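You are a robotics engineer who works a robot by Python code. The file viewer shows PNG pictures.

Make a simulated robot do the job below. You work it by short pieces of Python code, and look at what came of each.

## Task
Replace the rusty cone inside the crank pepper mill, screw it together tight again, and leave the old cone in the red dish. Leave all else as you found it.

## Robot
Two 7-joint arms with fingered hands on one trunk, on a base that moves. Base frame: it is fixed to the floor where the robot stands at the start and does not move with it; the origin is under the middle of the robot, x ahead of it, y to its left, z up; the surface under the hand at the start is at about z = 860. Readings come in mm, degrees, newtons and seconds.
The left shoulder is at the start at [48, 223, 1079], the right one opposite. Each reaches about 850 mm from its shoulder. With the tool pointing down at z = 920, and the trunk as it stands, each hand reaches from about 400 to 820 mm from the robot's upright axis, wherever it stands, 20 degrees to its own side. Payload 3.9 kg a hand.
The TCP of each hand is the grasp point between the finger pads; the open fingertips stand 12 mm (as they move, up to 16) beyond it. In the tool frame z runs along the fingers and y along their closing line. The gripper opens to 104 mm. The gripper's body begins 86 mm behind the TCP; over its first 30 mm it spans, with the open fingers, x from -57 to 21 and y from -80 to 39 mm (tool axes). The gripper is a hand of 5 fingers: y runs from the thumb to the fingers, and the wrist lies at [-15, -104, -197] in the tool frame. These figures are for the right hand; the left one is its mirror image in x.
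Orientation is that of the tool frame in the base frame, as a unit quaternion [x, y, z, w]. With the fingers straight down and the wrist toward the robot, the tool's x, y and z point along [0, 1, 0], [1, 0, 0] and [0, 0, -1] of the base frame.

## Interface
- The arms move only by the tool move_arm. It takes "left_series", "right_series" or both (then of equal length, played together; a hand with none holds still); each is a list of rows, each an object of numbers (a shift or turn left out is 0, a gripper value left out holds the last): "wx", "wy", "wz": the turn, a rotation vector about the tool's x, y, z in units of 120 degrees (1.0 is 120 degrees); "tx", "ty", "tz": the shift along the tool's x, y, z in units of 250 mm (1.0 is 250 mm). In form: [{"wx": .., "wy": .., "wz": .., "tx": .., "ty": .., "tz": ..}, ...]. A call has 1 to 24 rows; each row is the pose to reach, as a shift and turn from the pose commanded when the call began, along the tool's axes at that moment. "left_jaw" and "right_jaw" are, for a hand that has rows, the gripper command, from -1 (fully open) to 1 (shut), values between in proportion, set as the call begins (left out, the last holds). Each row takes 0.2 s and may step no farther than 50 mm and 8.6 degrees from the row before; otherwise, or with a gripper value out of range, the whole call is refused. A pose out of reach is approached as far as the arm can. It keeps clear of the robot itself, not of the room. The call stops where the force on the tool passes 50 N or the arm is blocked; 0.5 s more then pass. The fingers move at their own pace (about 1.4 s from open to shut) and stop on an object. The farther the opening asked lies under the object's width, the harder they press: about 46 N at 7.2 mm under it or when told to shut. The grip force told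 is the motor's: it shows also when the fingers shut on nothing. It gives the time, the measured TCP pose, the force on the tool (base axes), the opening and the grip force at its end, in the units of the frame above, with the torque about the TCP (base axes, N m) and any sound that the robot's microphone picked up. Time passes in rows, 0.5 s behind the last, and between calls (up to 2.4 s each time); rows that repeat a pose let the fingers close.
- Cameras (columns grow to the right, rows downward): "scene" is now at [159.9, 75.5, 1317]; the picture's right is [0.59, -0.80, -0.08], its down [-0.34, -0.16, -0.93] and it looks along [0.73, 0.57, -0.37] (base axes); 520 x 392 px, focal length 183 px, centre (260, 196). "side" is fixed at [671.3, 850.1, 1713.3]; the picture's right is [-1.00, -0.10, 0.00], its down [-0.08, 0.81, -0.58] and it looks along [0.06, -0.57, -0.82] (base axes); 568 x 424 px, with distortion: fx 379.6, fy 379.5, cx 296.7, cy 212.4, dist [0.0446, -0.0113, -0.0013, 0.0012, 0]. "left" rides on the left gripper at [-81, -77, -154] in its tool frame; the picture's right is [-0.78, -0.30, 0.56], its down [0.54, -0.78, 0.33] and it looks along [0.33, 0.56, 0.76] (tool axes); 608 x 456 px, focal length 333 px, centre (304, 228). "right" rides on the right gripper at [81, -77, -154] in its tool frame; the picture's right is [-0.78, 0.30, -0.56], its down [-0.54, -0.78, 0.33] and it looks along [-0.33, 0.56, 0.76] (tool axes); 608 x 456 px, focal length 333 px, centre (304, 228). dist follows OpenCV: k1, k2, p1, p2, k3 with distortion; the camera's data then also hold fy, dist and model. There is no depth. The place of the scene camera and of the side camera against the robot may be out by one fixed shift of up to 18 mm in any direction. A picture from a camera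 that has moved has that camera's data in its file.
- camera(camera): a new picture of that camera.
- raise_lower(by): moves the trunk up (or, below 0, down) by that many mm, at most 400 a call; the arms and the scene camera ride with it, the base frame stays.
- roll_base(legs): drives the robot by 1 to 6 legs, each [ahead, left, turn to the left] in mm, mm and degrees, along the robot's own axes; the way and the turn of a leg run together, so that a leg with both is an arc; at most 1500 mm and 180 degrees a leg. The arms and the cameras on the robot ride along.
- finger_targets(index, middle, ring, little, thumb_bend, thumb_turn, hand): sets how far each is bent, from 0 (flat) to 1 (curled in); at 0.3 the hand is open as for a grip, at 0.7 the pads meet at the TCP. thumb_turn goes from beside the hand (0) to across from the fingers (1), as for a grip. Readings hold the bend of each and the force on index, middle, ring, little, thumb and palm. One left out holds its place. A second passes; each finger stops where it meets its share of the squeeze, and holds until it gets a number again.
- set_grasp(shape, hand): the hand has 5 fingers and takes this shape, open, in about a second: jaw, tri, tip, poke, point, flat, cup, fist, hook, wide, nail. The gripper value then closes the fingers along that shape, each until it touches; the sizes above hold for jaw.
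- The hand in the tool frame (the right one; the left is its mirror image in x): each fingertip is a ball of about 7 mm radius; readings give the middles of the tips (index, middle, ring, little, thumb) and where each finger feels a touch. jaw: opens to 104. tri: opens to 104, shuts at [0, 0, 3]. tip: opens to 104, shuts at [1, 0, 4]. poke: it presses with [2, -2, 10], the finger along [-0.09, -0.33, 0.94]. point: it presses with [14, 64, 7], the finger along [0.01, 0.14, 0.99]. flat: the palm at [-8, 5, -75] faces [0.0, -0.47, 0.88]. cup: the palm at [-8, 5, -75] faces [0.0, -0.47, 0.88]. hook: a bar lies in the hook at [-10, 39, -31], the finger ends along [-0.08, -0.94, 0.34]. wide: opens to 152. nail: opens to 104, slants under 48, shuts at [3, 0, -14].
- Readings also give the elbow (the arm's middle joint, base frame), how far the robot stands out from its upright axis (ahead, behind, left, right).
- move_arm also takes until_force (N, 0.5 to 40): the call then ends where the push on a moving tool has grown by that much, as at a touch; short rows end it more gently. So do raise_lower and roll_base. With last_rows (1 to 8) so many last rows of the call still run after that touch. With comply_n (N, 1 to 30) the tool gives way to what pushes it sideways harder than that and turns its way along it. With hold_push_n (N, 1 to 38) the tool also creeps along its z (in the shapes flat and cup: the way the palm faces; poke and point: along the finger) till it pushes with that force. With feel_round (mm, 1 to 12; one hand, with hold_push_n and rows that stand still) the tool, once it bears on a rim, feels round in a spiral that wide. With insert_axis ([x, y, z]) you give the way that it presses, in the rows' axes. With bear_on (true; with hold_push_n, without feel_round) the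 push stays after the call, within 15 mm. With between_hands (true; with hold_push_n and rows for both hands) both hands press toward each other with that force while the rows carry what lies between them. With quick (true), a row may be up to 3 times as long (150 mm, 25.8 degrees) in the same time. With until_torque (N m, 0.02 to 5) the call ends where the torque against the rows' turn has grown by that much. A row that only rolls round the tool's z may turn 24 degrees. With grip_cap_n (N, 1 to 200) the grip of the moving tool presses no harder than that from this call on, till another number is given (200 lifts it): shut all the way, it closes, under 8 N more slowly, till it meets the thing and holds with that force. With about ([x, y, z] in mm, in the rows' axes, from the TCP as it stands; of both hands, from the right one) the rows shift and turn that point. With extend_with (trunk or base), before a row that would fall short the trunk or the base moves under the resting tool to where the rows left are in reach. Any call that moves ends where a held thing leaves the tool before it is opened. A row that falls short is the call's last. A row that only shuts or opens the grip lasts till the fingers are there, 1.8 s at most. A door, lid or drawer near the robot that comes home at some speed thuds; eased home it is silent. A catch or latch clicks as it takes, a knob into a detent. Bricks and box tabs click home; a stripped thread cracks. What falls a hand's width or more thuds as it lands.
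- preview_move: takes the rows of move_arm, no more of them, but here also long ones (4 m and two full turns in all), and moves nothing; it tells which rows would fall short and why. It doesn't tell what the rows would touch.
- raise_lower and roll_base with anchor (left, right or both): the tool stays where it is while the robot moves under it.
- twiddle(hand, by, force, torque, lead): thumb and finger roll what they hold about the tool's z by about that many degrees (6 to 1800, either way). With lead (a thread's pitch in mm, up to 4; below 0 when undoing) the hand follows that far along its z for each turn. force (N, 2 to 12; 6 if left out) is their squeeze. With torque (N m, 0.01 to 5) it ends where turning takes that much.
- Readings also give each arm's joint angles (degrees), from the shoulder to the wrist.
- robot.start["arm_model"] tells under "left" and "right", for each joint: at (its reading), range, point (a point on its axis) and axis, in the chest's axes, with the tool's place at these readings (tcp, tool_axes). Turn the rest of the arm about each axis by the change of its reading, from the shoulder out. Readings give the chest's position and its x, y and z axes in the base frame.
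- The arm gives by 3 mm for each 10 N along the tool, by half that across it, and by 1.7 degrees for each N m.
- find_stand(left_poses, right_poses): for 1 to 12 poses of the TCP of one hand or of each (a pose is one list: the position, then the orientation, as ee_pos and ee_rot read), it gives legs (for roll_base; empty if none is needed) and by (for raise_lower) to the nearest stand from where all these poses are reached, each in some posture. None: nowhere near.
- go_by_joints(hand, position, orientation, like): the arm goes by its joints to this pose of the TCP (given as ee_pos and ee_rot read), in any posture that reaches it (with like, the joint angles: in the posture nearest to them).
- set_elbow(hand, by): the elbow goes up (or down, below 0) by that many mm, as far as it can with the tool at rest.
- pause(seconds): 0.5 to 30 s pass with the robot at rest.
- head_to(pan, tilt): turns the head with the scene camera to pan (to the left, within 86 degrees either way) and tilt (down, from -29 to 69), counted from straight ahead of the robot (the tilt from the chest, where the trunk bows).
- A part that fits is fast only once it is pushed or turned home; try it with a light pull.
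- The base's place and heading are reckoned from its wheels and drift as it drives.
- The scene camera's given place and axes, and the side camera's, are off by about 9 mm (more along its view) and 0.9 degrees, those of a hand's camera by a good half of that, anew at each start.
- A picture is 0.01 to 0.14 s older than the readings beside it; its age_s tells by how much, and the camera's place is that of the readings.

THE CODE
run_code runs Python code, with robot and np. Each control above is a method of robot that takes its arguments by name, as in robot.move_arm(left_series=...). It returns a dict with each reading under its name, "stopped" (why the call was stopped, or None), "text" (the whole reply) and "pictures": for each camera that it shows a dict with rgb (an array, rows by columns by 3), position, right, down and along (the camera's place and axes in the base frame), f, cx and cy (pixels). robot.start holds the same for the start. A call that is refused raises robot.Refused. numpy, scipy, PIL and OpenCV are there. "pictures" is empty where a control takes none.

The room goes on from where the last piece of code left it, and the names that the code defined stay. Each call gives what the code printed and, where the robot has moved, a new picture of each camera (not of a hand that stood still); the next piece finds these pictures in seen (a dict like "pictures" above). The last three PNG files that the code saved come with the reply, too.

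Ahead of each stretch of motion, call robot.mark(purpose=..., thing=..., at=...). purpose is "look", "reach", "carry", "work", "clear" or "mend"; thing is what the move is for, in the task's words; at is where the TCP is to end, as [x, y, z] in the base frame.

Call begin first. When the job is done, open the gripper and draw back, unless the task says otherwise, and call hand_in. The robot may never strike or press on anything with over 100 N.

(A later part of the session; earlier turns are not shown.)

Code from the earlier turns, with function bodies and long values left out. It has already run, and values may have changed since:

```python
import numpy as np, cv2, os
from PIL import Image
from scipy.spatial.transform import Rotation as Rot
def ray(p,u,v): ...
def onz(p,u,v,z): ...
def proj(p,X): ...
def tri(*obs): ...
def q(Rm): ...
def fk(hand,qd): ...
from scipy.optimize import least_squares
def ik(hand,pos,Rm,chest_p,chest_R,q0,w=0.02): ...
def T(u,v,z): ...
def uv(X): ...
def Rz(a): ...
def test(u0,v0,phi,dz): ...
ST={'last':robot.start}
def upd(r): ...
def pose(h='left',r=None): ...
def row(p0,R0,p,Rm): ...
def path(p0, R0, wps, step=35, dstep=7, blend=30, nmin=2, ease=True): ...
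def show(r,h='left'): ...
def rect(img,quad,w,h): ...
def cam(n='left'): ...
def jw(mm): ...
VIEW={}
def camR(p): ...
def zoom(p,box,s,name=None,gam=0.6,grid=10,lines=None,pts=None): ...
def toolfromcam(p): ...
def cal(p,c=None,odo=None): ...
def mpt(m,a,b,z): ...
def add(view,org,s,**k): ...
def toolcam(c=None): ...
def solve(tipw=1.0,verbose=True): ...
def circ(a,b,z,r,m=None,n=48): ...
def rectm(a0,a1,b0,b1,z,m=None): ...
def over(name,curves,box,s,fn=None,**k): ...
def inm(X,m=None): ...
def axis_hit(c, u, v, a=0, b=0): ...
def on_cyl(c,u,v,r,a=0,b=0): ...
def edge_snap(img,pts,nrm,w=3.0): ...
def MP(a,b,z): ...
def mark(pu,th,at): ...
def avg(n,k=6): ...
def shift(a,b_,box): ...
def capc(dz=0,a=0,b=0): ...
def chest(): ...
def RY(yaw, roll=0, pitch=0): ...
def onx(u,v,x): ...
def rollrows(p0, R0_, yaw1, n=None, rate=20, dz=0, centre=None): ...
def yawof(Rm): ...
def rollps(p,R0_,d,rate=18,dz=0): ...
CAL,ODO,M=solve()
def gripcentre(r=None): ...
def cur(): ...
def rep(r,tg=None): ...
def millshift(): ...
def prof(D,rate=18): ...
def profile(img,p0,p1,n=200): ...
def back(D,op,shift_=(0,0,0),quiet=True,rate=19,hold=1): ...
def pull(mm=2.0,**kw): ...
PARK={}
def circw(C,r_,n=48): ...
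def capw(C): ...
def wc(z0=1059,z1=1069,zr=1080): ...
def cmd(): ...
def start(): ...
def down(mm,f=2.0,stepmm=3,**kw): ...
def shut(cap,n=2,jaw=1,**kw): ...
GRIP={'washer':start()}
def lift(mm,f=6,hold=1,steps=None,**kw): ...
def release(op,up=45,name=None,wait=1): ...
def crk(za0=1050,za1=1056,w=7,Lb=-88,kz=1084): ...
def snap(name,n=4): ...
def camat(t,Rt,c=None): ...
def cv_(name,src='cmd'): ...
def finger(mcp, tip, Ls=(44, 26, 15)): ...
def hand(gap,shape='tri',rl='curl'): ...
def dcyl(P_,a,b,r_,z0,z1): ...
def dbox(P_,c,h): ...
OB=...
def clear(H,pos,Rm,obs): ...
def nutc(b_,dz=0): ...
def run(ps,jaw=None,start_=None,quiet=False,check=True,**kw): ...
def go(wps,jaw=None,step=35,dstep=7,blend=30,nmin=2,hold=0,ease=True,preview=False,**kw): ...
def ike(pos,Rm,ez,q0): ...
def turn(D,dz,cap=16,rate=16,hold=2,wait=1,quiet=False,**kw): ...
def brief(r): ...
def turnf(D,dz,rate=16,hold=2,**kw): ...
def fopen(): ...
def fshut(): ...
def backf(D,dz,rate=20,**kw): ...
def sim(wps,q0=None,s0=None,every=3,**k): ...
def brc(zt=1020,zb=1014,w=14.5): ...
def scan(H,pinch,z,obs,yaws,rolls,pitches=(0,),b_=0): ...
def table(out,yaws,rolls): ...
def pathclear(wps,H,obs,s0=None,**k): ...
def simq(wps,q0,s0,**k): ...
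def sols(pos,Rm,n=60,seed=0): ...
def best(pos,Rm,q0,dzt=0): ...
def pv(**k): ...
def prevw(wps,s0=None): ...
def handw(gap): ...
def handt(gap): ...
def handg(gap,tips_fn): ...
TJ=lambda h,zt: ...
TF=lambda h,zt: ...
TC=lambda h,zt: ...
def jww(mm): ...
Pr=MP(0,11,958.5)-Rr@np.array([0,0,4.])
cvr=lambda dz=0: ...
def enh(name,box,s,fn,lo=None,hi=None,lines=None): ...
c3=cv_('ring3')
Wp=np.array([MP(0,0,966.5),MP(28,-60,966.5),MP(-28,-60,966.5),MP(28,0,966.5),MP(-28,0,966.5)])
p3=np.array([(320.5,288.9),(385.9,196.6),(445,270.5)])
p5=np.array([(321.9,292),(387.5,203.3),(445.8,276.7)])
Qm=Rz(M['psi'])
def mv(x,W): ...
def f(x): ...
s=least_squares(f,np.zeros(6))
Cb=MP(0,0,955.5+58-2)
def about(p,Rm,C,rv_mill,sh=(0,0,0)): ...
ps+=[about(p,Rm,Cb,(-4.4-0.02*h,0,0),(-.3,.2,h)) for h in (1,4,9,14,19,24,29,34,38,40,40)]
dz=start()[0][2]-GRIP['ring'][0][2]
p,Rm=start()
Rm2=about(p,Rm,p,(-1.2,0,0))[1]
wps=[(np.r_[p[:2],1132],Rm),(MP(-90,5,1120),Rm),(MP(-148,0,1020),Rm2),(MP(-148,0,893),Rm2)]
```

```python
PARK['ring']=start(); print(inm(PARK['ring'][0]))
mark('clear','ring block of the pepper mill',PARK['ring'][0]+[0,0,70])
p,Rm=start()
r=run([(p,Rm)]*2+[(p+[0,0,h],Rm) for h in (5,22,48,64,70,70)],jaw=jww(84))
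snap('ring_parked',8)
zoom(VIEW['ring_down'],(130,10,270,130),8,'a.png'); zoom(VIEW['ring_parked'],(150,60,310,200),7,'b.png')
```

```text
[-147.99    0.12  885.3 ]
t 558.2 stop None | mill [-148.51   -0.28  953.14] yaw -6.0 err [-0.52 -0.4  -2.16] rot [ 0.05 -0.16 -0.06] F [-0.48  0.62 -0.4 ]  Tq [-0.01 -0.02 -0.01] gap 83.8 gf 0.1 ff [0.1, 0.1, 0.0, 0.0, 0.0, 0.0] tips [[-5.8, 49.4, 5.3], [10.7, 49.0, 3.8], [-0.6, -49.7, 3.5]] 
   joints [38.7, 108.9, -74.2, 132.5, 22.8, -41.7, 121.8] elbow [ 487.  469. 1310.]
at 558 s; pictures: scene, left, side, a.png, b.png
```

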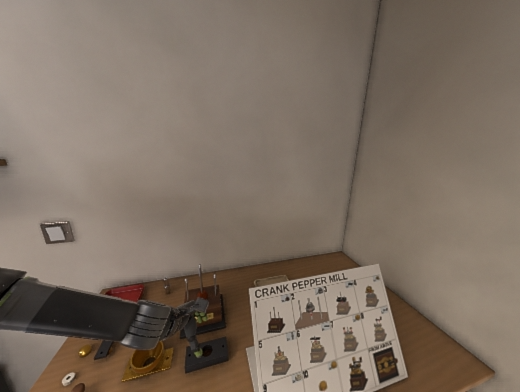

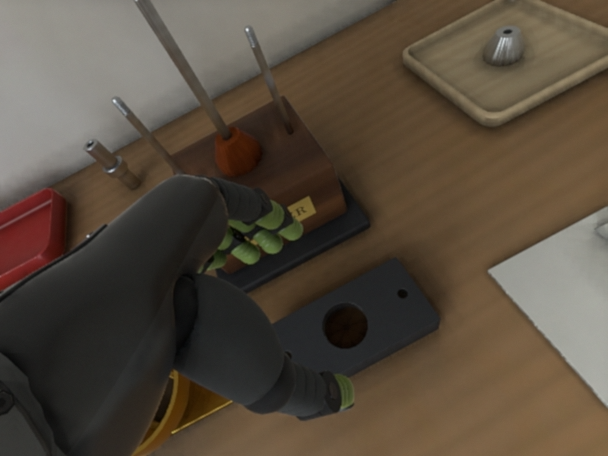

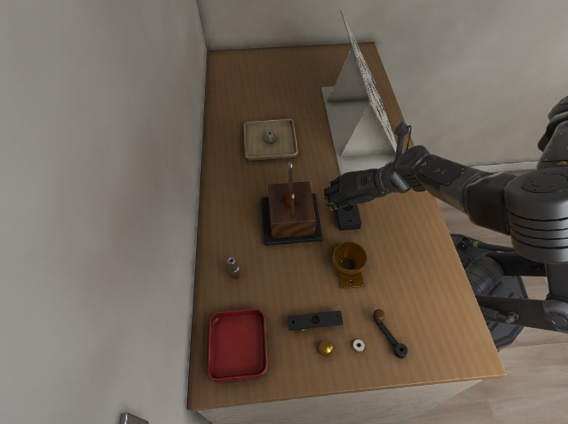

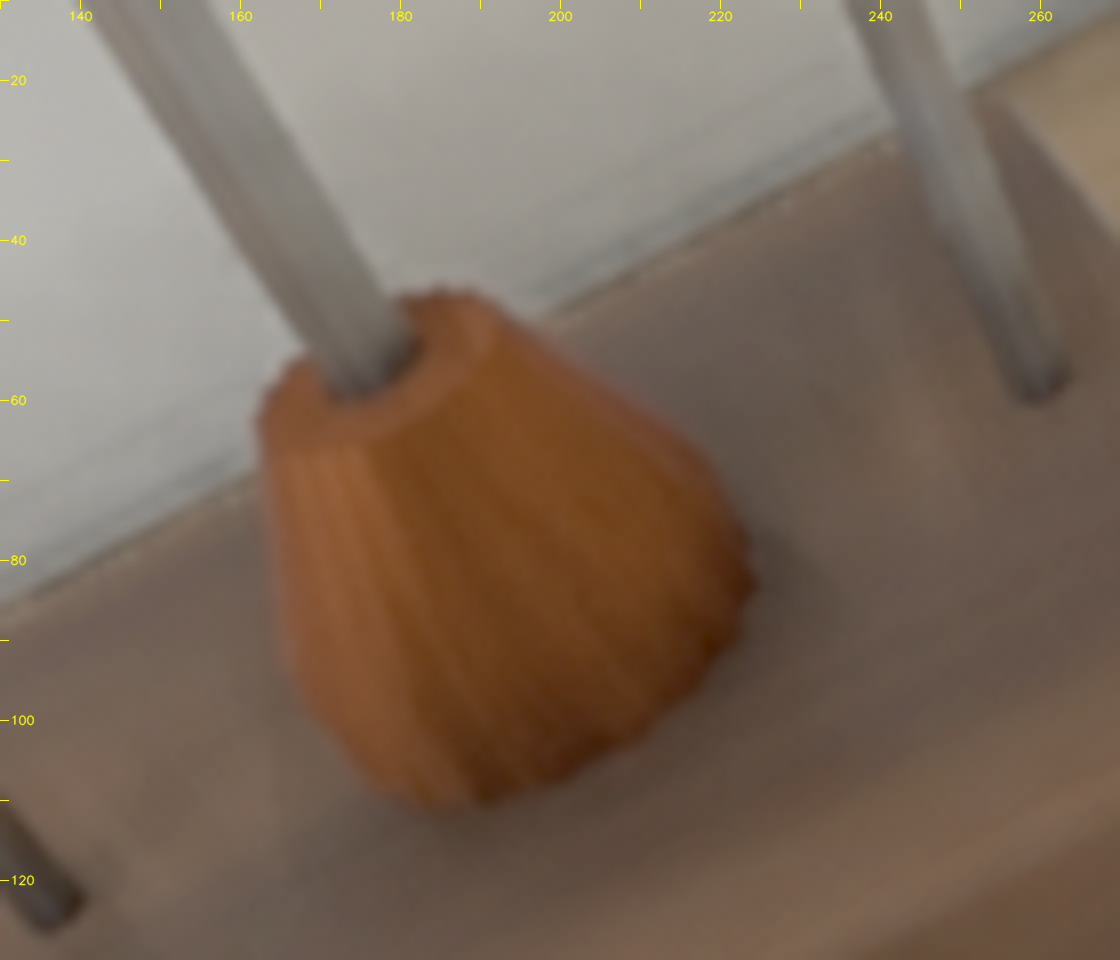

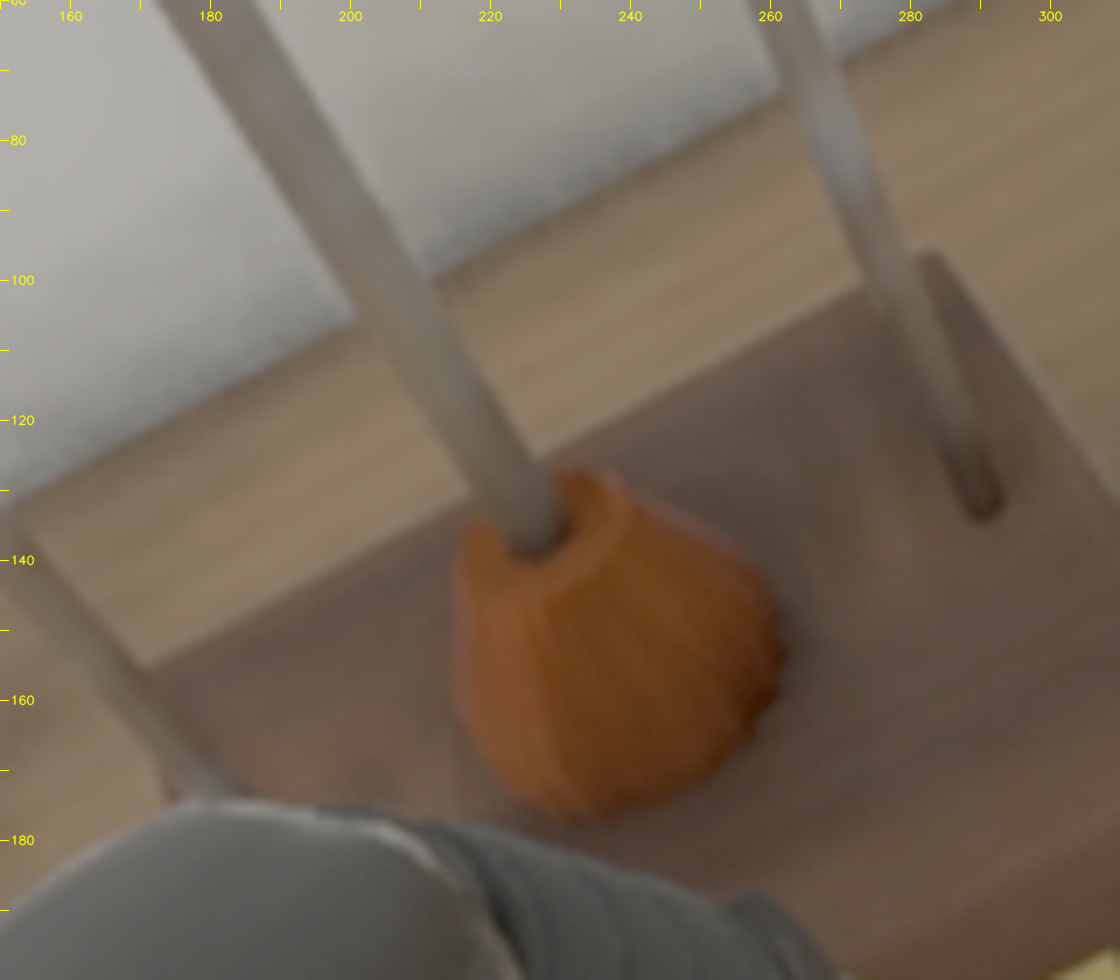

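```python
cc=lambda a,b,z0:[circ(a,b,z0,17),circ(a,b,z0+9,17),circ(a,b,z0+25,10),circ(a,b,z0+25,4.3)]
for n in ('ring_down','ring_parked'):
    c=cv_(n); 
    if n=='ring_down': pts=[(259.7,57.5),(136.5,123.5),(175.5,55.5)]
    else: pts=[(290.5,131.7),None,(226.8,135.7)]
    for pt,b in zip(pts,(-47.9,47.9,0)):
        if pt:
            o,d=ray(c,*pt); o=inm(o); d=Qm.T@d; t=((np.array([0,b])-o[:2])@d[:2])/(d[:2]@d[:2]); print(n,b,(o+t*d).round(1))
over('ring_down',cc(0,0,941),(130,10,270,130),8,'a.png')
ims=[]
for n,cx,cy in (('hop1',415,134),('hop3',417,117),('hop4',413,157),('ring_parked',504,46),('L2',345,190),('hop_parked',375,15)):
    ims.append(zoom(VIEW[n],(cx-26,max(cy-26,0),cx+26,max(cy-26,0)+52),8))
Image.fromarray(np.vstack([np.hstack(ims[:3]),np.hstack(ims[3:])])).save('b.png')
```

```text
ring_down -47.9 [  0.1 -47.1 940.9]
ring_down 47.9 [ -0.2  48.5 940.8]
ring_down 0 [ -0.1   1.  966.8]
ring_parked -47.9 [  0.  -47.5 942.3]
ring_parked 0 [ -0.    0.4 968.5]
at 558 s; pictures: a.png, b.png
```

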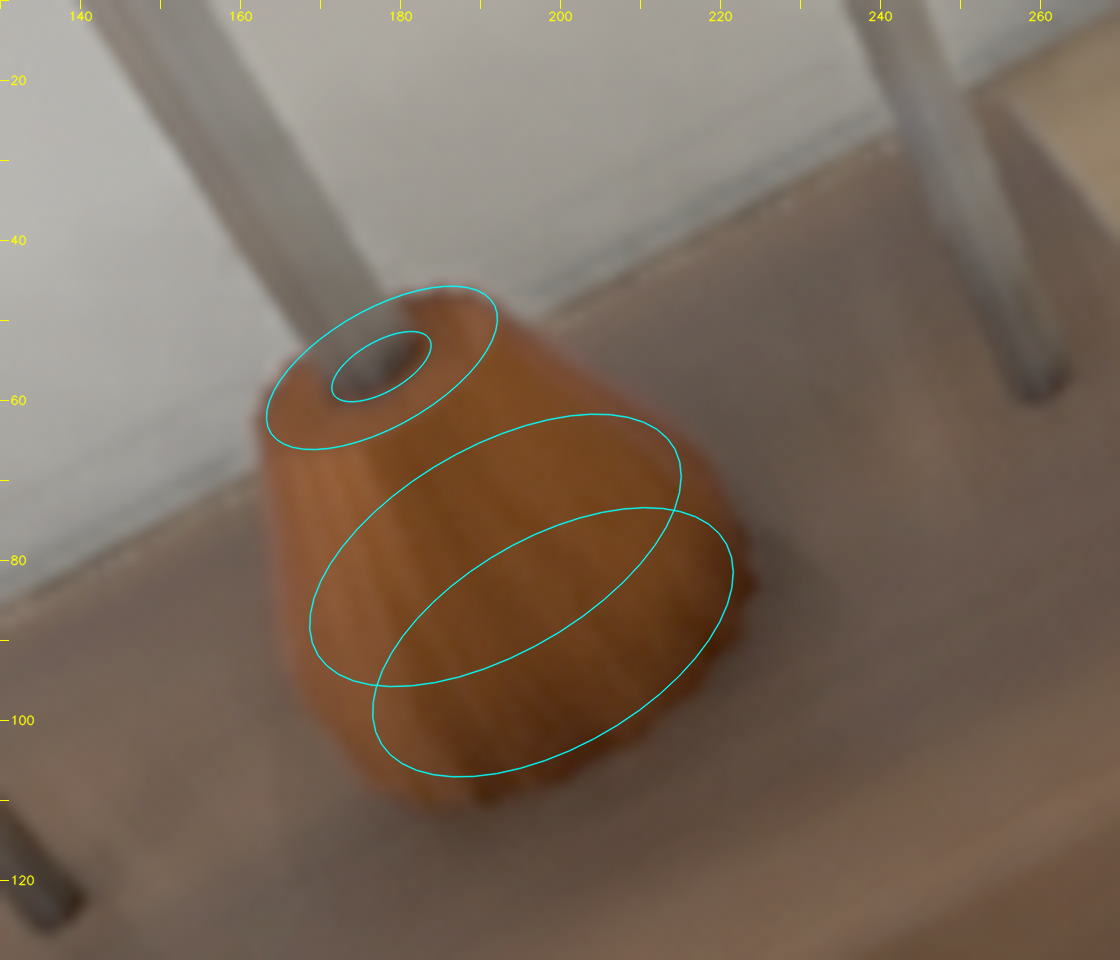

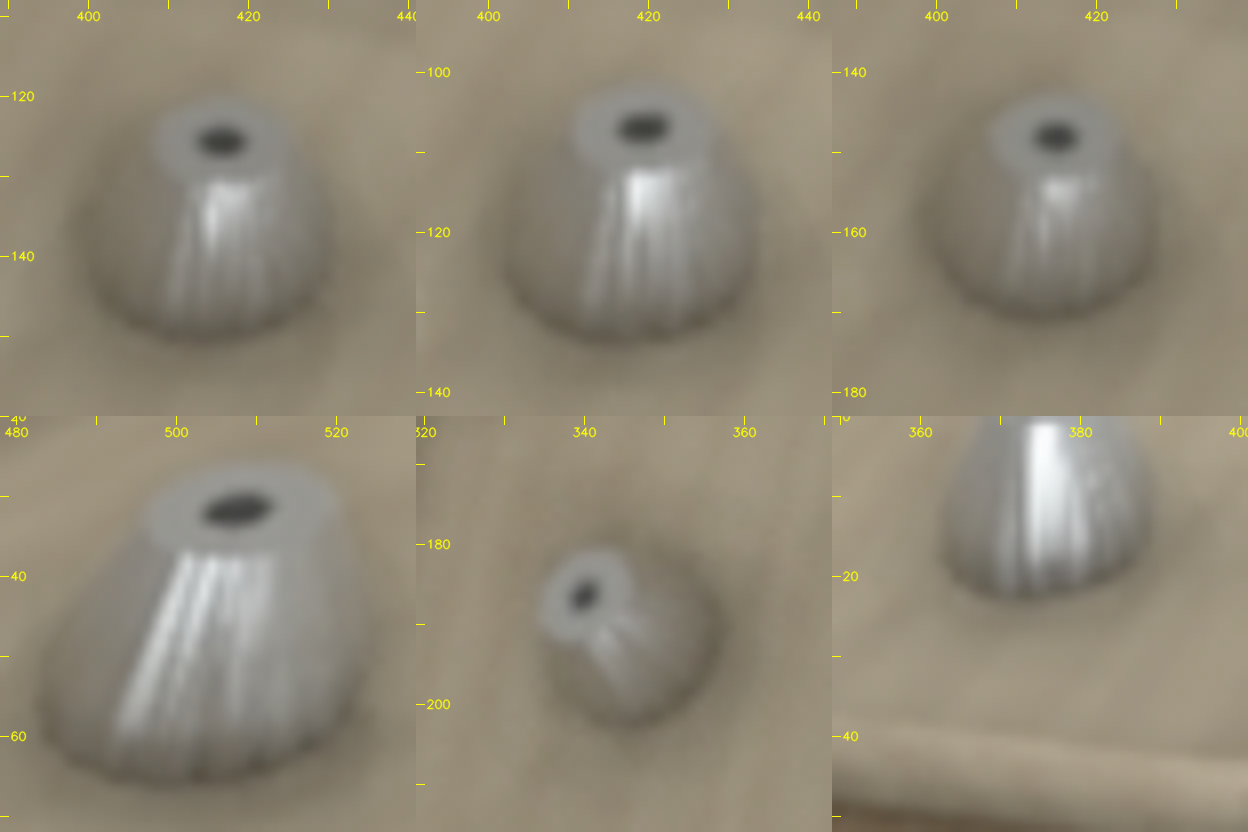

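```python
obs=[('hop1',416.6,125.7),('hop3',419.4,107),('hop4',415,148.1),('ring_parked',507.6,31.7),('L2',339.9,186.4)]
X,res=tri(*[(cv_(n),u,v) for n,u,v in obs]); NC=inm(X); print('new cone top',NC.round(1),res,uv(X).round(0))
cc=lambda a,b,z0:[circ(a,b,z0,18.7),circ(a,b,z0+7.5,18.7),circ(a,b,z0+26,10),circ(a,b,z0+26,4.3)]
over('ring_down',cc(0,.7,940.7),(140,30,240,125),8,'a.png')
over('ring_parked',cc(NC[0],NC[1],NC[2]-26),(470,10,540,80),10,'b.png')
OB['box']=lambda P: np.linalg.norm(np.maximum(np.abs(P-[0,0,900.25])-[55,62,40.25],0),axis=1)
TO=lambda h,zt:[(0.5,h,zt),(9.4,-3,-48),(25,-7.5,-55.5),(36.5,-8,-61)]
for gap in (44,36):
  for yaw in (-90,-86):
    for roll in (-52,-56):
        Rm=RY(yaw,roll); pos=MP(-1.5,0,948.5)-Rm@np.array([0,0,3.5]); H=handg(gap,TO)
        print(gap,yaw,roll,clear(H,pos,Rm,['rod','rodL','rodR','box']),'cam z',clear(H[H[:,4]==7],pos-[0,0,77],Rm,['table']))
```

```text
new cone top [  37.1 -301.3  893.1] [1.1, 0.4, 0.8, 0.5, 0.4] [ 828. -161.  893.]
44 -90 -52 [(0.6, 'box', 'thumb'), (4.1, 'rodR', 'index'), (5.0, 'rodL', 'thumb'), (6.0, 'rod', 'little')] cam z [(23.3, 'table', 'cam')]
44 -90 -56 [(0.6, 'box', 'thumb'), (4.4, 'rodR', 'index'), (5.2, 'rodL', 'thumb'), (9.8, 'rod', 'ring')] cam z [(9.7, 'table', 'cam')]
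44 -86 -52 [(0.6, 'box', 'thumb'), (1.8, 'rodR', 'index'), (6.0, 'rod', 'little'), (6.8, 'rodL', 'thumb')] cam z [(23.3, 'table', 'cam')]
44 -86 -56 [(0.6, 'box', 'thumb'), (2.1, 'rodR', 'index'), (7.0, 'rodL', 'thumb'), (9.7, 'rod', 'ring')] cam z [(9.7, 'table', 'cam')]
36 -90 -52 [(0.6, 'box', 'thumb'), (6.0, 'rod', 'little'), (6.4, 'rodR', 'index'), (7.8, 'rodL', 'thumb')] cam z [(23.3, 'table', 'cam')]
36 -90 -56 [(0.6, 'box', 'thumb'), (6.6, 'rodR', 'index'), (8.1, 'rodL', 'thumb'), (9.8, 'rod', 'ring')] cam z [(9.7, 'table', 'cam')]
36 -86 -52 [(0.6, 'box', 'thumb'), (4.3, 'rodR', 'index'), (6.0, 'rod', 'little'), (9.7, 'rodL', 'thumb')] cam z [(23.3, 'table', 'cam')]
36 -86 -56 [(0.6, 'box', 'thumb'), (4.6, 'rodR', 'index'), (9.7, 'rod', 'ring'), (10.0, 'rodL', 'thumb')] cam z [(9.7, 'table', 'cam')]
at 558 s; pictures: a.png, b.png
```

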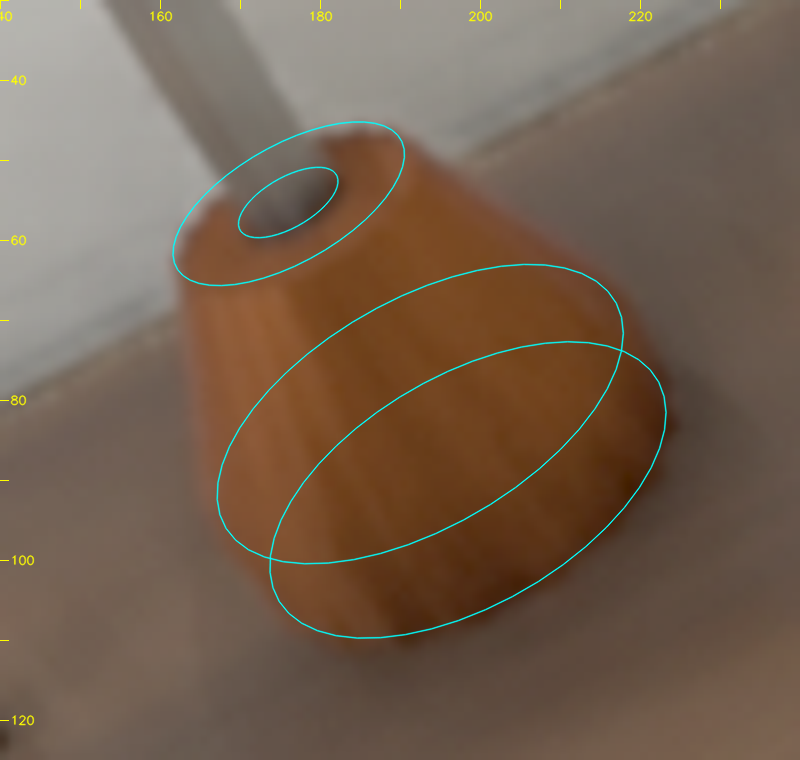

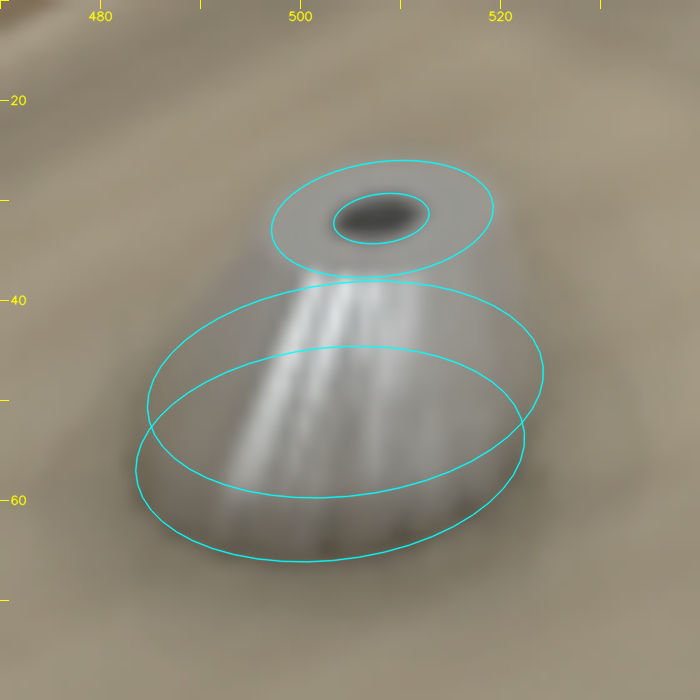

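```python
def simq(wps,q0,s0,dzt=0,**k):
    cp,cR=chest(); qq=np.array(q0,float); Q=[]
    for p_,R_ in path(*s0,wps,**k):
        qq,e,pts=ik('left',p_,R_,cp+[0,0,dzt],cR,qq); Q.append(np.r_[qq,e,uv(pts[3]),uv(pts[5])])
    return np.array(Q)
RB=lambda phi=0,roll=-53: RY(-90+phi,roll)
s0=start(); q0=ST['last']['left_joint angles']
legs=[('pre',[(MP(-110,20,1010),RY(-40,-10)),(MP(-70,0,975),RB())]),('grip',[(MP(0,0,951),RB())]),('up',[(MP(0,0,1105),RB())]),
('dish',[(MP(60,200,1050),RB(30)),(MP(115,285,876),RB(40))]),('dishup',[(MP(100,270,980),RB(40))]),('over',[(MP(-60,60,1120),RB(10)),(MP(0,-220,1050),RB(-5))]),('tray',[(MP(37,-301,877),RB(-8))]),('back',[(MP(20,-250,1050),RB(-5)),(MP(0,0,1105),RB())]),('down',[(MP(0,0,951),RB())])]
for dzt in (0,-130):
    s_,q_=s0,q0; print('trunk',dzt)
    for nm,w in legs:
        Q=simq(w,q_,s_,dzt); q_=Q[-1,:7]; s_=w[-1]
        print('  %-7s'%nm,Q[-1].round(0).astype(int),'j6',Q[:,5].min().round(0),Q[:,5].max().round(0),'err',Q[:,7].max().round(1))
zoom(VIEW['hop4'],(400,40,608,400),3,'a.png'); zoom(VIEW['hop3'],(400,40,608,400),3,'b.png'); zoom(avg('side',4),(310,0,430,190),5.5,'c.png')
```

```text
trunk 0
  pre     [  27  107  -69  124  -26  -31   60    0  501  452 1314  567  242 1106] j6 -41.0 -31.0 err 0.0
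  grip    [  28  100  -67  108  -29  -21   62    0  518  442 1276  637  242 1082] j6 -30.0 -21.0 err 0.0
  up      [  17  122  -46  115   -7  -11   58    0  471  435 1400  637  242 1236] j6 -20.0 -11.0 err 0.0
  dish    [  38   93  -97   71  -35  -25   99    0  525  436 1239  717  409 1007] j6 -25.0 -12.0 err 0.0
  dishup  [  31  109  -80   88  -13  -22   75    0  491  461 1317  702  394 1111] j6 -24.0 -22.0 err 0.0
  over    [ -46  132   10  100    1  -24   67    0  562  246 1380  649   35 1181] j6 -28.0 -22.0 err 0.0
  tray    [ -66  147    6   84  -29  -26  111   86  564  136 1333  672   -2 1086] j6 -28.0 -24.0 err 85.5
  back    [   5  130  -43  115  -43  -16  102    0  472  395 1439  637  242 1236] j6 -26.0 -16.0 err 72.2
  down    [ -14  108  -36  108  -44  -29   88    0  539  397 1323  637  242 1082] j6 -29.0 -18.0 err 0.0
trunk -130
  pre     [  41  121  -60  130   23  -21   22    0  439  484 1234  567  242 1106] j6 -40.0 -21.0 err 0.0
  grip    [  33  113  -56  115   24  -14   18    0  477  464 1212  637  242 1082] j6 -20.0 -14.0 err 0.0
  up      [  12  144  -39  111   42    7   28    0  405  389 1365  637  242 1236] j6 -13.0 7.0 err 0.0
  dish    [  57  110  -92   84   11  -17   39    0  469  488 1161  717  409 1007] j6 -17.0 5.0 err 0.0
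  dishup  [  33  122  -68   93   33  -16   30    0  445  472 1249  702  394 1111] j6 -17.0 -16.0 err 0.0
  over    [ -28  130   13   99   54  -20   14    0  534  293 1290  649   35 1181] j6 -26.0 -7.0 err 0.0
  tray    [ -66  140   23   77   -7  -16   77    0  574  166 1197  694  -38 1008] j6 -21.0 -16.0 err 0.0
  back    [  15  141  -38  111    3    5   65    0  409  404 1352  637  242 1236] j6 -16.0 5.0 err 0.0
  down    [  18  118  -48  115   -9  -13   57    0  480  440 1251  637  242 1082] j6 -13.0 3.0 err 0.0
at 558 s; pictures: scene, side, a.png, b.png, c.png
```

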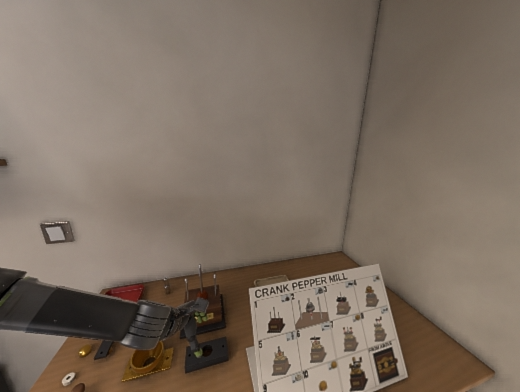

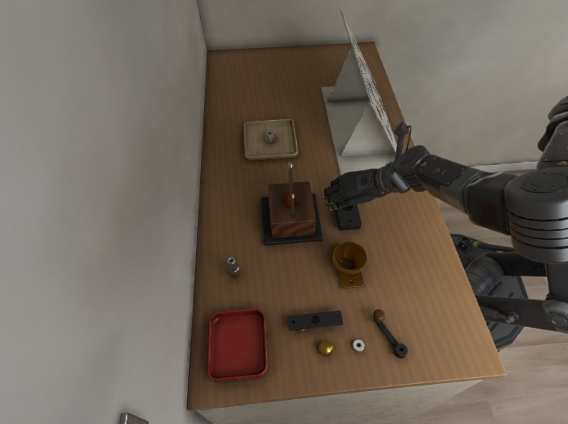

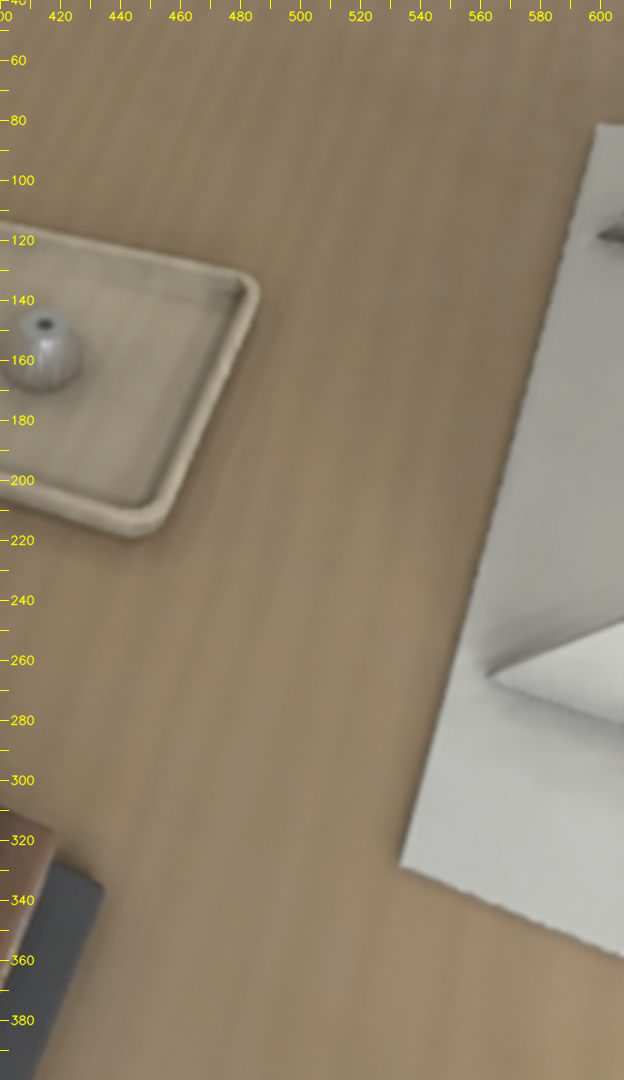

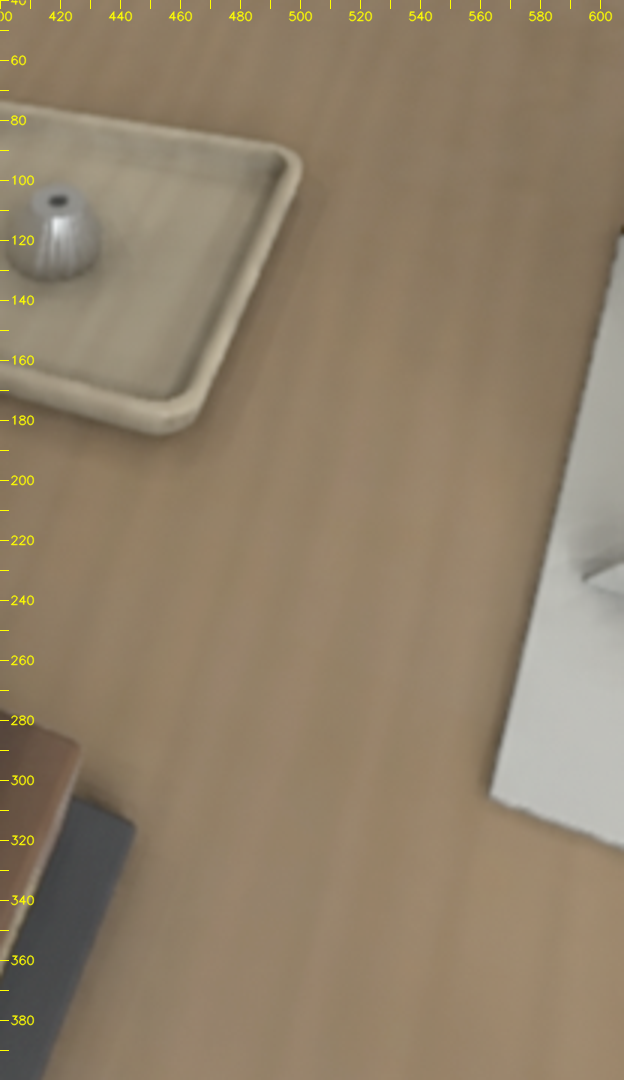

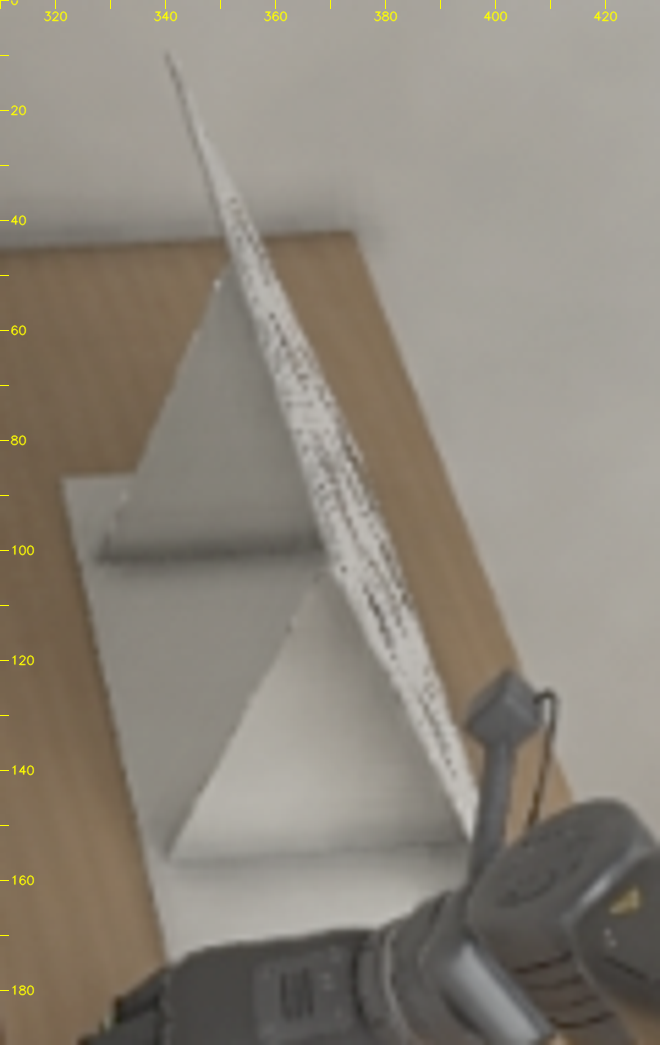

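```python
cp,cR=chest()
print('tray'); o=sols(MP(37,-301,877),RB(-8),n=50)
for pt in ((563,265),(533,328),(598,82),(599,119)): print(uv(onz(cv_('hop4'),*pt,863)).round(0),end=' ')
print()
for pt in ((486,136),(450,213),(343,180),(383,114)): print(inm(onz(cv_('hop4'),*pt,877)).round(0),end=' ')
print()
def sime(wps,q0,s0,ez0,ez1,**k):
    qq=np.array(q0,float); Q=[]; ps=path(*s0,wps,**k)
    for i,(p_,R_) in enumerate(ps):
        qq,e=ike(p_,R_,ez0+(ez1-ez0)*(i+1)/len(ps),qq); pts=fk('left',qq)[2]@cR.T+cp; Q.append(np.r_[qq,e,uv(pts[3]),uv(pts[5])])
    return np.array(Q)
s_,q_=s0,q0; ez=1310
for (nm,w),e1 in zip(legs,(1230,1190,1260,1150,1200,1200,1100,1260,1190)):
    Q=sime(w,q_,s_,ez,e1); q_=Q[-1,:7]; s_=w[-1]; ez=e1
    print('  %-7s'%nm,Q[-1].round(0).astype(int),'j6',Q[:,5].min().round(0),Q[:,5].max().round(0),'err',Q[:,7].max().round(1),'maxstep',np.abs(np.diff(Q[:,:7],axis=0)).max(0).round(0))
```

```text
tray
[  36.    7.   24.   63.   22.  -43. -100.] margin 30.0 elbow [428. 106. 986.] wrist [ 694.  -38. 1008.]
[ 33.  26.  -9.  63.  31. -33. -70.] margin 49.0 elbow [ 485.  182. 1003.] wrist [ 694.  -38. 1008.]
[ 36.  35. -26.  63.  32. -28. -54.] margin 58.0 elbow [ 514.  205. 1029.] wrist [ 694.  -38. 1008.]
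[  51.   -9.   63.   63.    7.  -49. -132.] margin 14.0 elbow [ 397.   12. 1039.] wrist [ 694.  -38. 1008.]
[ 54.  47. -69.  63.  22. -19.  -9.] margin 61.0 elbow [ 563.  218. 1104.] wrist [ 694.  -38. 1008.]
[ 60.  48. -82.  63.  15. -17.   6.] margin 61.0 elbow [ 572.  213. 1126.] wrist [ 694.  -38. 1008.]
[ 67.  48. -95.  63.   6. -16.  22.] margin 52.0 elbow [ 578.  205. 1146.] wrist [ 694.  -38. 1008.]
[  76.  -10.  113.   63.  -12.  -47. -169.] margin 3.0 elbow [ 427.  -36. 1152.] wrist [ 694.  -38. 1008.]
[  76.   47. -112.   63.   -6.  -16.   46.] margin 35.0 elbow [ 583.  191. 1173.] wrist [ 694.  -38. 1008.]
[  83.   44. -127.   63.  -16.  -17.   67.] margin 20.0 elbow [ 584.  173. 1196.] wrist [ 694.  -38. 1008.]
[ 87.  -2. 136.  63. -21. -43. 172.] margin 0.0 elbow [ 464.  -23. 1205.] wrist [ 694.  -38. 1008.]
[  88.   40. -140.   63.  -24.  -19.   84.] margin 7.0 elbow [ 582.  153. 1215.] wrist [ 694.  -38. 1008.]
[  36.    6.   25.   63. -159.   43.   79.] margin 5.0 elbow [425. 101. 987.] wrist [ 694.  -38. 1008.]
[  41.   -1.   40.   63. -164.   46.   66.] margin 0.0 elbow [ 408.   64. 1000.] wrist [ 694.  -38. 1008.]
[ 81.  -7. 123.  63. 164.  46.   3.] margin 0.0 elbow [ 441.  -34. 1175.] wrist [ 694.  -38. 1008.]
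[  91.   37. -147.   63.  153.   21.  -86.] margin 0.0 elbow [ 579.  140. 1225.] wrist [ 694.  -38. 1008.]
[621. -77. 863.] [632.   9. 863.] [ 638. -410.  863.] [ 625. -328.  863.] 
[ -42. -372.  877.] [ -39. -226.  877.] [ 112. -225.  877.] [ 115. -372.  877.] 
  pre     [  91  109 -119  124    1  -27   19    0  463  497 1230  567  242 1106] j6 -52.0 -27.0 err 0.0 maxstep [ 5.  1.  4.  1.  6.  4. 12.]
  grip    [ 118  106 -141  108   17  -18    0    0  480  478 1190  637  242 1082] j6 -26.0 -18.0 err 0.0 maxstep [6. 1. 5. 5. 4. 3. 5.]
  up      [  79  108  -82  115   60  -29  -28    0  468  493 1260  637  243 1236] j6 -29.0 -19.0 err 0.0 maxstep [ 7.  1. 10.  2. 10.  3.  7.]
  dish    [ 134  118 -147   72   18  -17   -1   11  442  488 1127  713  413 1015] j6 -35.0 -17.0 err 11.4 maxstep [ 7.  4.  9.  7.  9.  3. 16.]
  dishup  [ 105  115 -120   88   26  -26    3    0  438  512 1200  702  394 1111] j6 -26.0 -17.0 err 5.1 maxstep [5. 1. 8. 4. 7. 3. 7.]
  over    [  68   71  -73  100   36  -40   -9    0  577  329 1200  649   35 1181] j6 -49.0 -27.0 err 0.6 maxstep [138.  15. 137.   6.   4.   3.   4.]
  tray    [  52   46  -67   63   23  -19  -12    0  561  218 1100  694  -38 1008] j6 -40.0 -19.0 err 0.0 maxstep [3. 4. 5. 7. 3. 4. 6.]
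  back    [ -66   71   72  115   61  -40  -38   18  470  489 1200  638  240 1237] j6 -42.0 -21.0 err 18.2 maxstep [57.  5. 56.  6.  5.  4.  7.]
  down    [ -62   74   39  108   17  -18    0    0  480  478 1190  637  242 1082] j6 -38.0 -18.0 err 15.6 maxstep [ 4.  2.  6.  2. 12.  4. 12.]
at 558 s; pictures: none, as the robot has not moved
```

```python
def boxo(c,h): return lambda P: np.linalg.norm(np.maximum(np.abs(P-np.array(c))-np.array(h),0),axis=1)
def cylo(a,b,r_,zt): return lambda P: np.hypot(np.maximum(np.hypot(P[:,0]-a,P[:,1]-b)-r_,0),np.maximum(P[:,2]-zt,0))
OB['hopP']=cylo(-125,150,42,904); OB['ringP']=boxo((-148,-11,873),(28,60,13)); OB['cone']=cylo(0,0,19,967)
Pc=lambda a,b,z,Rm: MP(a,b,z)-Rm@np.array([0,0,3.5])
mark('reach','rusty cone',Pc(-1.5,0,949,RB()))
r=upd(robot.set_grasp(shape='tip',hand='left')); print(r['left_fingertips'],r['left_bend'])
wps=[(MP(-125,5,985),RY(-45,-12)),(Pc(-50,0,968,RB()),RB())]
pathclear(wps,handg(104,TO),['rod','rodL','rodR','box','hopP','ringP'],blend=30)
pathclear(wps,handg(46,TO),['rod','rodL','rodR','box','hopP','ringP'],blend=30)
qq=sim(wps,dstep=7.5); go(wps,preview=True,dstep=7.5)
```

```text
[[0.7, 58.9, 2.1], [8.9, -4.7, -41.8], [25.6, -7.2, -53.5], [37.3, -9.3, -56.1], [-0.5, -59.2, 1.7]] [0.3, 0.9, 0.93, 0.93, 0.33, 0.97]
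min clear ((20.0, 'box', 'thumb'), array([-56.,   0., 971.]))
min clear ((20.1, 'box', 'thumb'), array([-53.,   0., 970.]))
   [-147.    0.  957.] [ 38. 109. -72. 132.  25. -41. 117.] 0.0 [ 487.  466. 1314.]
   [-137.    2.  969.] [ 30. 110. -61. 130.  34. -40.  92.] 0.0 [ 491.  457. 1327.]
   [-124.    4.  979.] [ 22. 110. -50. 128.  42. -40.  67.] 0.0 [ 498.  445. 1336.]
   [-104.    3.  980.] [ 21. 109. -52. 128.  26. -39.  59.] 0.0 [ 501.  444. 1333.]
   [-79.   2. 976.] [ 23. 108. -60. 126.   3. -34.  57.] 0.0 [ 503.  447. 1321.]
   [-55.   0. 971.] [ 27. 106. -68. 121. -23. -29.  60.] 0.0 [ 504.  450. 1307.]
   [-53.   0. 970.] [ 28. 105. -69. 120. -26. -29.  60.] 0.0 [ 504.  451. 1305.]
17 every row is in reach
at 559 s; pictures: scene, left, side
```

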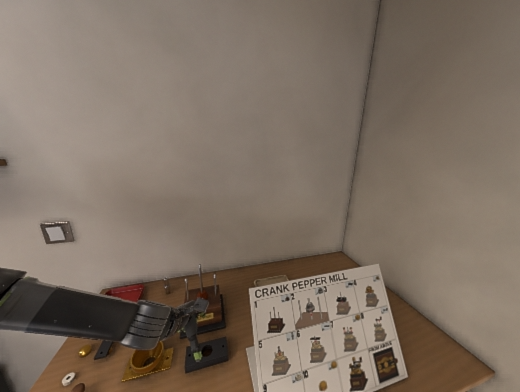

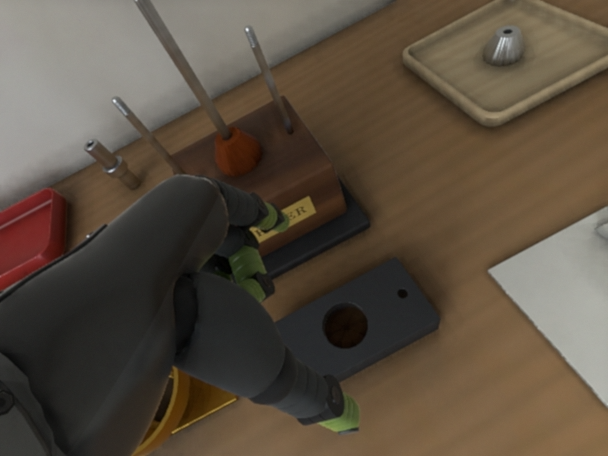

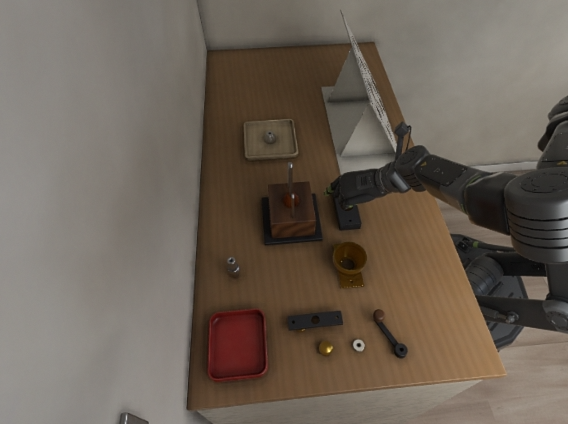

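```python
r=go(wps,jaw=jw(46),dstep=7.5,hold=2); print(r['left_fingertips'],r['left_bend'])
snap('cone1',6)
cc=lambda a,b,z0:[circ(a,b,z0,19),circ(a,b,z0+7.5,19),circ(a,b,z0+26,10),circ(a,b,z0+26,4.3)]
rods=lambda:[np.array([MP(0,b,941),MP(0,b,z)]) for b,z in ((0,1079),(47.9,1029),(-47.9,1029))]
tc=toolcam()
def hlines(H,sel):
    out=[]
    for s in H[np.isin(H[:,4],sel)]:
        c=proj(tc,s[:3]); d=(s[:3]-tc['position'])@tc['along']; rr=333*s[3]/d; t=np.linspace(0,2*np.pi,25); out.append((c+rr*np.stack([np.cos(t),np.sin(t)],1),(255,0,255)))
    return out
c=cv_('cone1'); zoom(c,(160,150,460,420),3.8,'a.png',lines=[proj(c,x) for x in cc(0,0,940.7)+rods()]+hlines(handg(46,TO),[0,4])[::4])
```

```text
t 563.1 stop None | mill [-53.02   0.3  970.91] yaw -89.9 err [-0.22  0.3   0.81] rot [ 0.13 -0.16  0.13] F [-0.08  0.12 -0.1 ] Fm [ 0.06 -0.41  0.01] Tq [ 0.01 -0.02 -0.02] gap 44.6 gf 0.0 ff [0.0, 0.0, 0.1, 0.0, 0.0, 0.0] tips [[-0.2, 30.0, 3.9], [9.1, -3.6, -46.9], [0.4, -31.7, 2.5]] 
   joints [28.3, 105.9, -69.5, 121.4, -25.2, -29.3, 59.1] elbow [ 505.  451. 1306.]
[[-0.2, 30.0, 3.9], [9.1, -3.6, -46.9], [25.7, -8.2, -54.0], [36.1, -7.7, -60.7], [0.4, -31.7, 2.5]] [0.52, 0.93, 0.95, 0.96, 0.53, 1.0]
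at 563 s; pictures: scene, left, side, a.png
```

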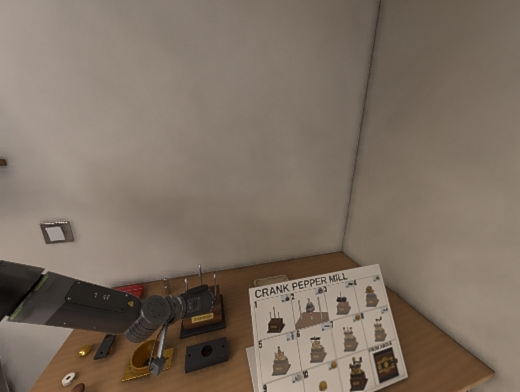

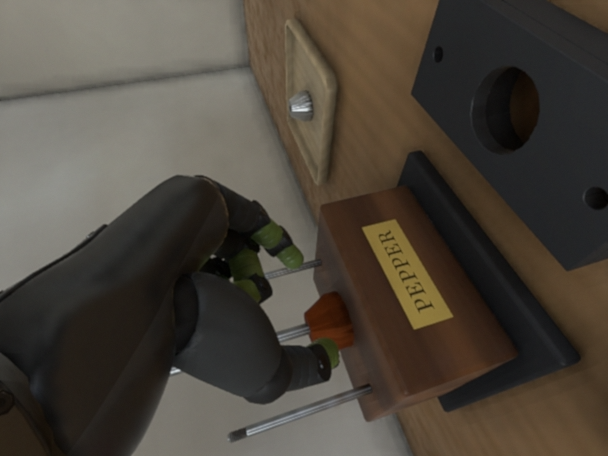

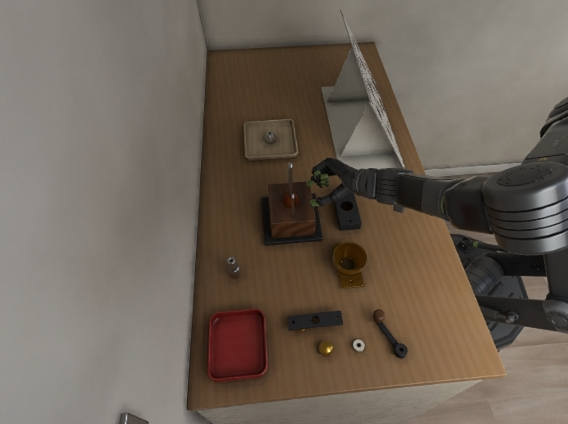

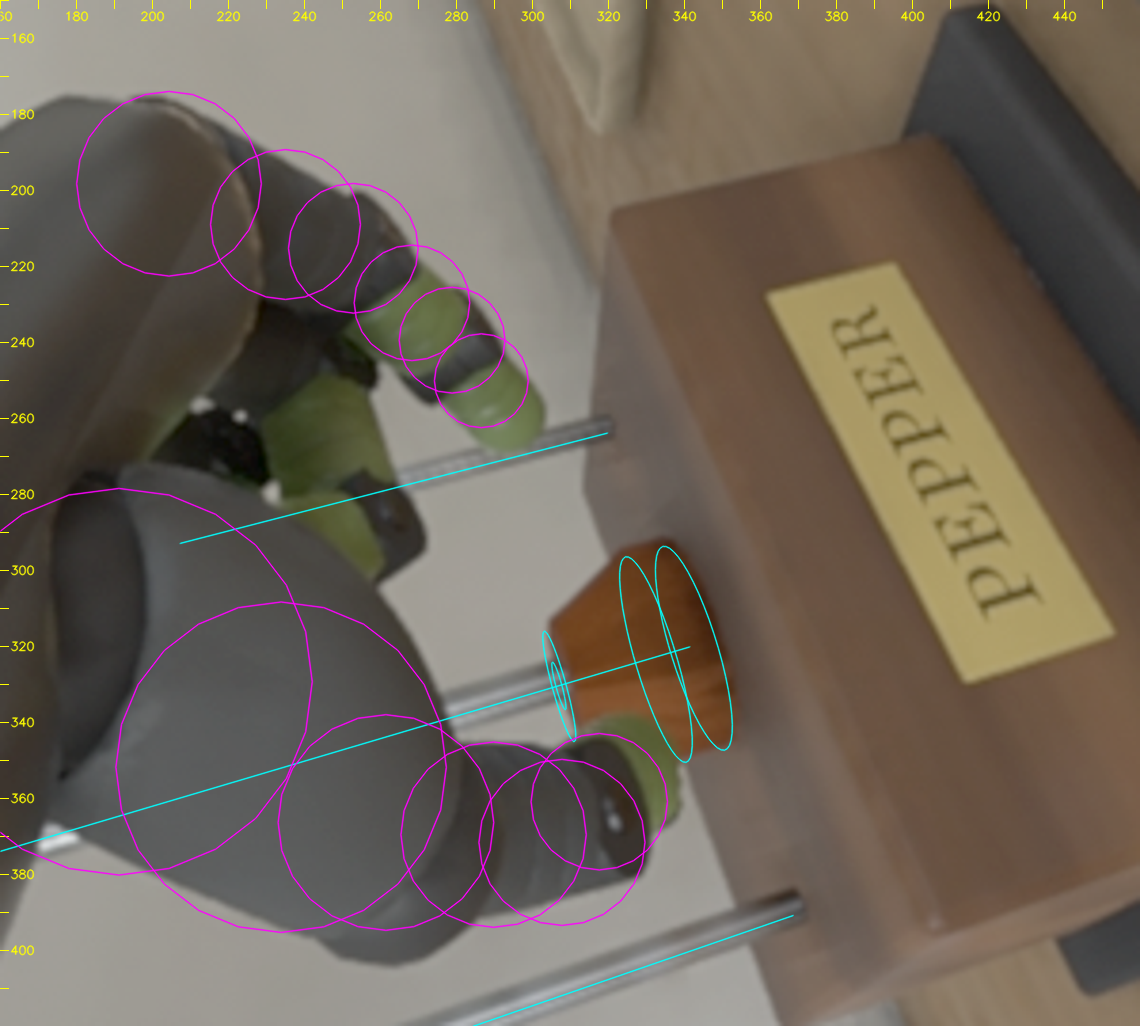

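```python
p,Rm=start(); Rb=RB()
tg=[Pc(*x,Rb) for x in [(-46,-.2,967),(-41,-.5,965),(-36,-.8,963),(-31,-1,961),(-26,-1.2,959),(-21,-1.2,957),(-16,-1.2,955.5),(-11,-1.2,954),(-6.5,-1.2,952.8),(-3,-1.2,951.8),(-1.2,-1.2,950.8),(-1,-1.2,949.6),(-1,-1.2,948.4),(-1,-1.2,947.4),(-1,-1.2,947.4)]]
r=run([(x,Rb) for x in tg],until_force=2)
snap('cone2',6); print(inm(start()[0]+Rb@np.array([0,0,3.5])))
over('cone2',cc(0,0,940.7)+rods(),(200,190,420,400),5,'a.png')
```

```text
t 566.5 stop None | mill [ -4.48  -2.65 949.05] yaw -89.9 err [-0.68 -1.45 -0.46] rot [ 0.12 -0.18  0.14] F [-0.66  0.25  1.7 ]  Tq [0.   0.01 0.  ] gap 44.7 gf 0.1 ff [0.5, 0.0, 0.1, 0.0, 1.1, 0.0] tips [[-0.2, 30.0, 3.9], [9.1, -3.6, -46.9], [1.0, -31.1, 3.4]] [[-2.2, 32.3, 11.7], None, None, None, [-3.6, -34.9, 11.7]]
   joints [29.1, 99.8, -68.3, 109.4, -27.2, -22.4, 60.0] elbow [ 518.  438. 1279.]
[ -0.95  -1.14 947.34]
at 567 s; pictures: scene, left, side, a.png
```

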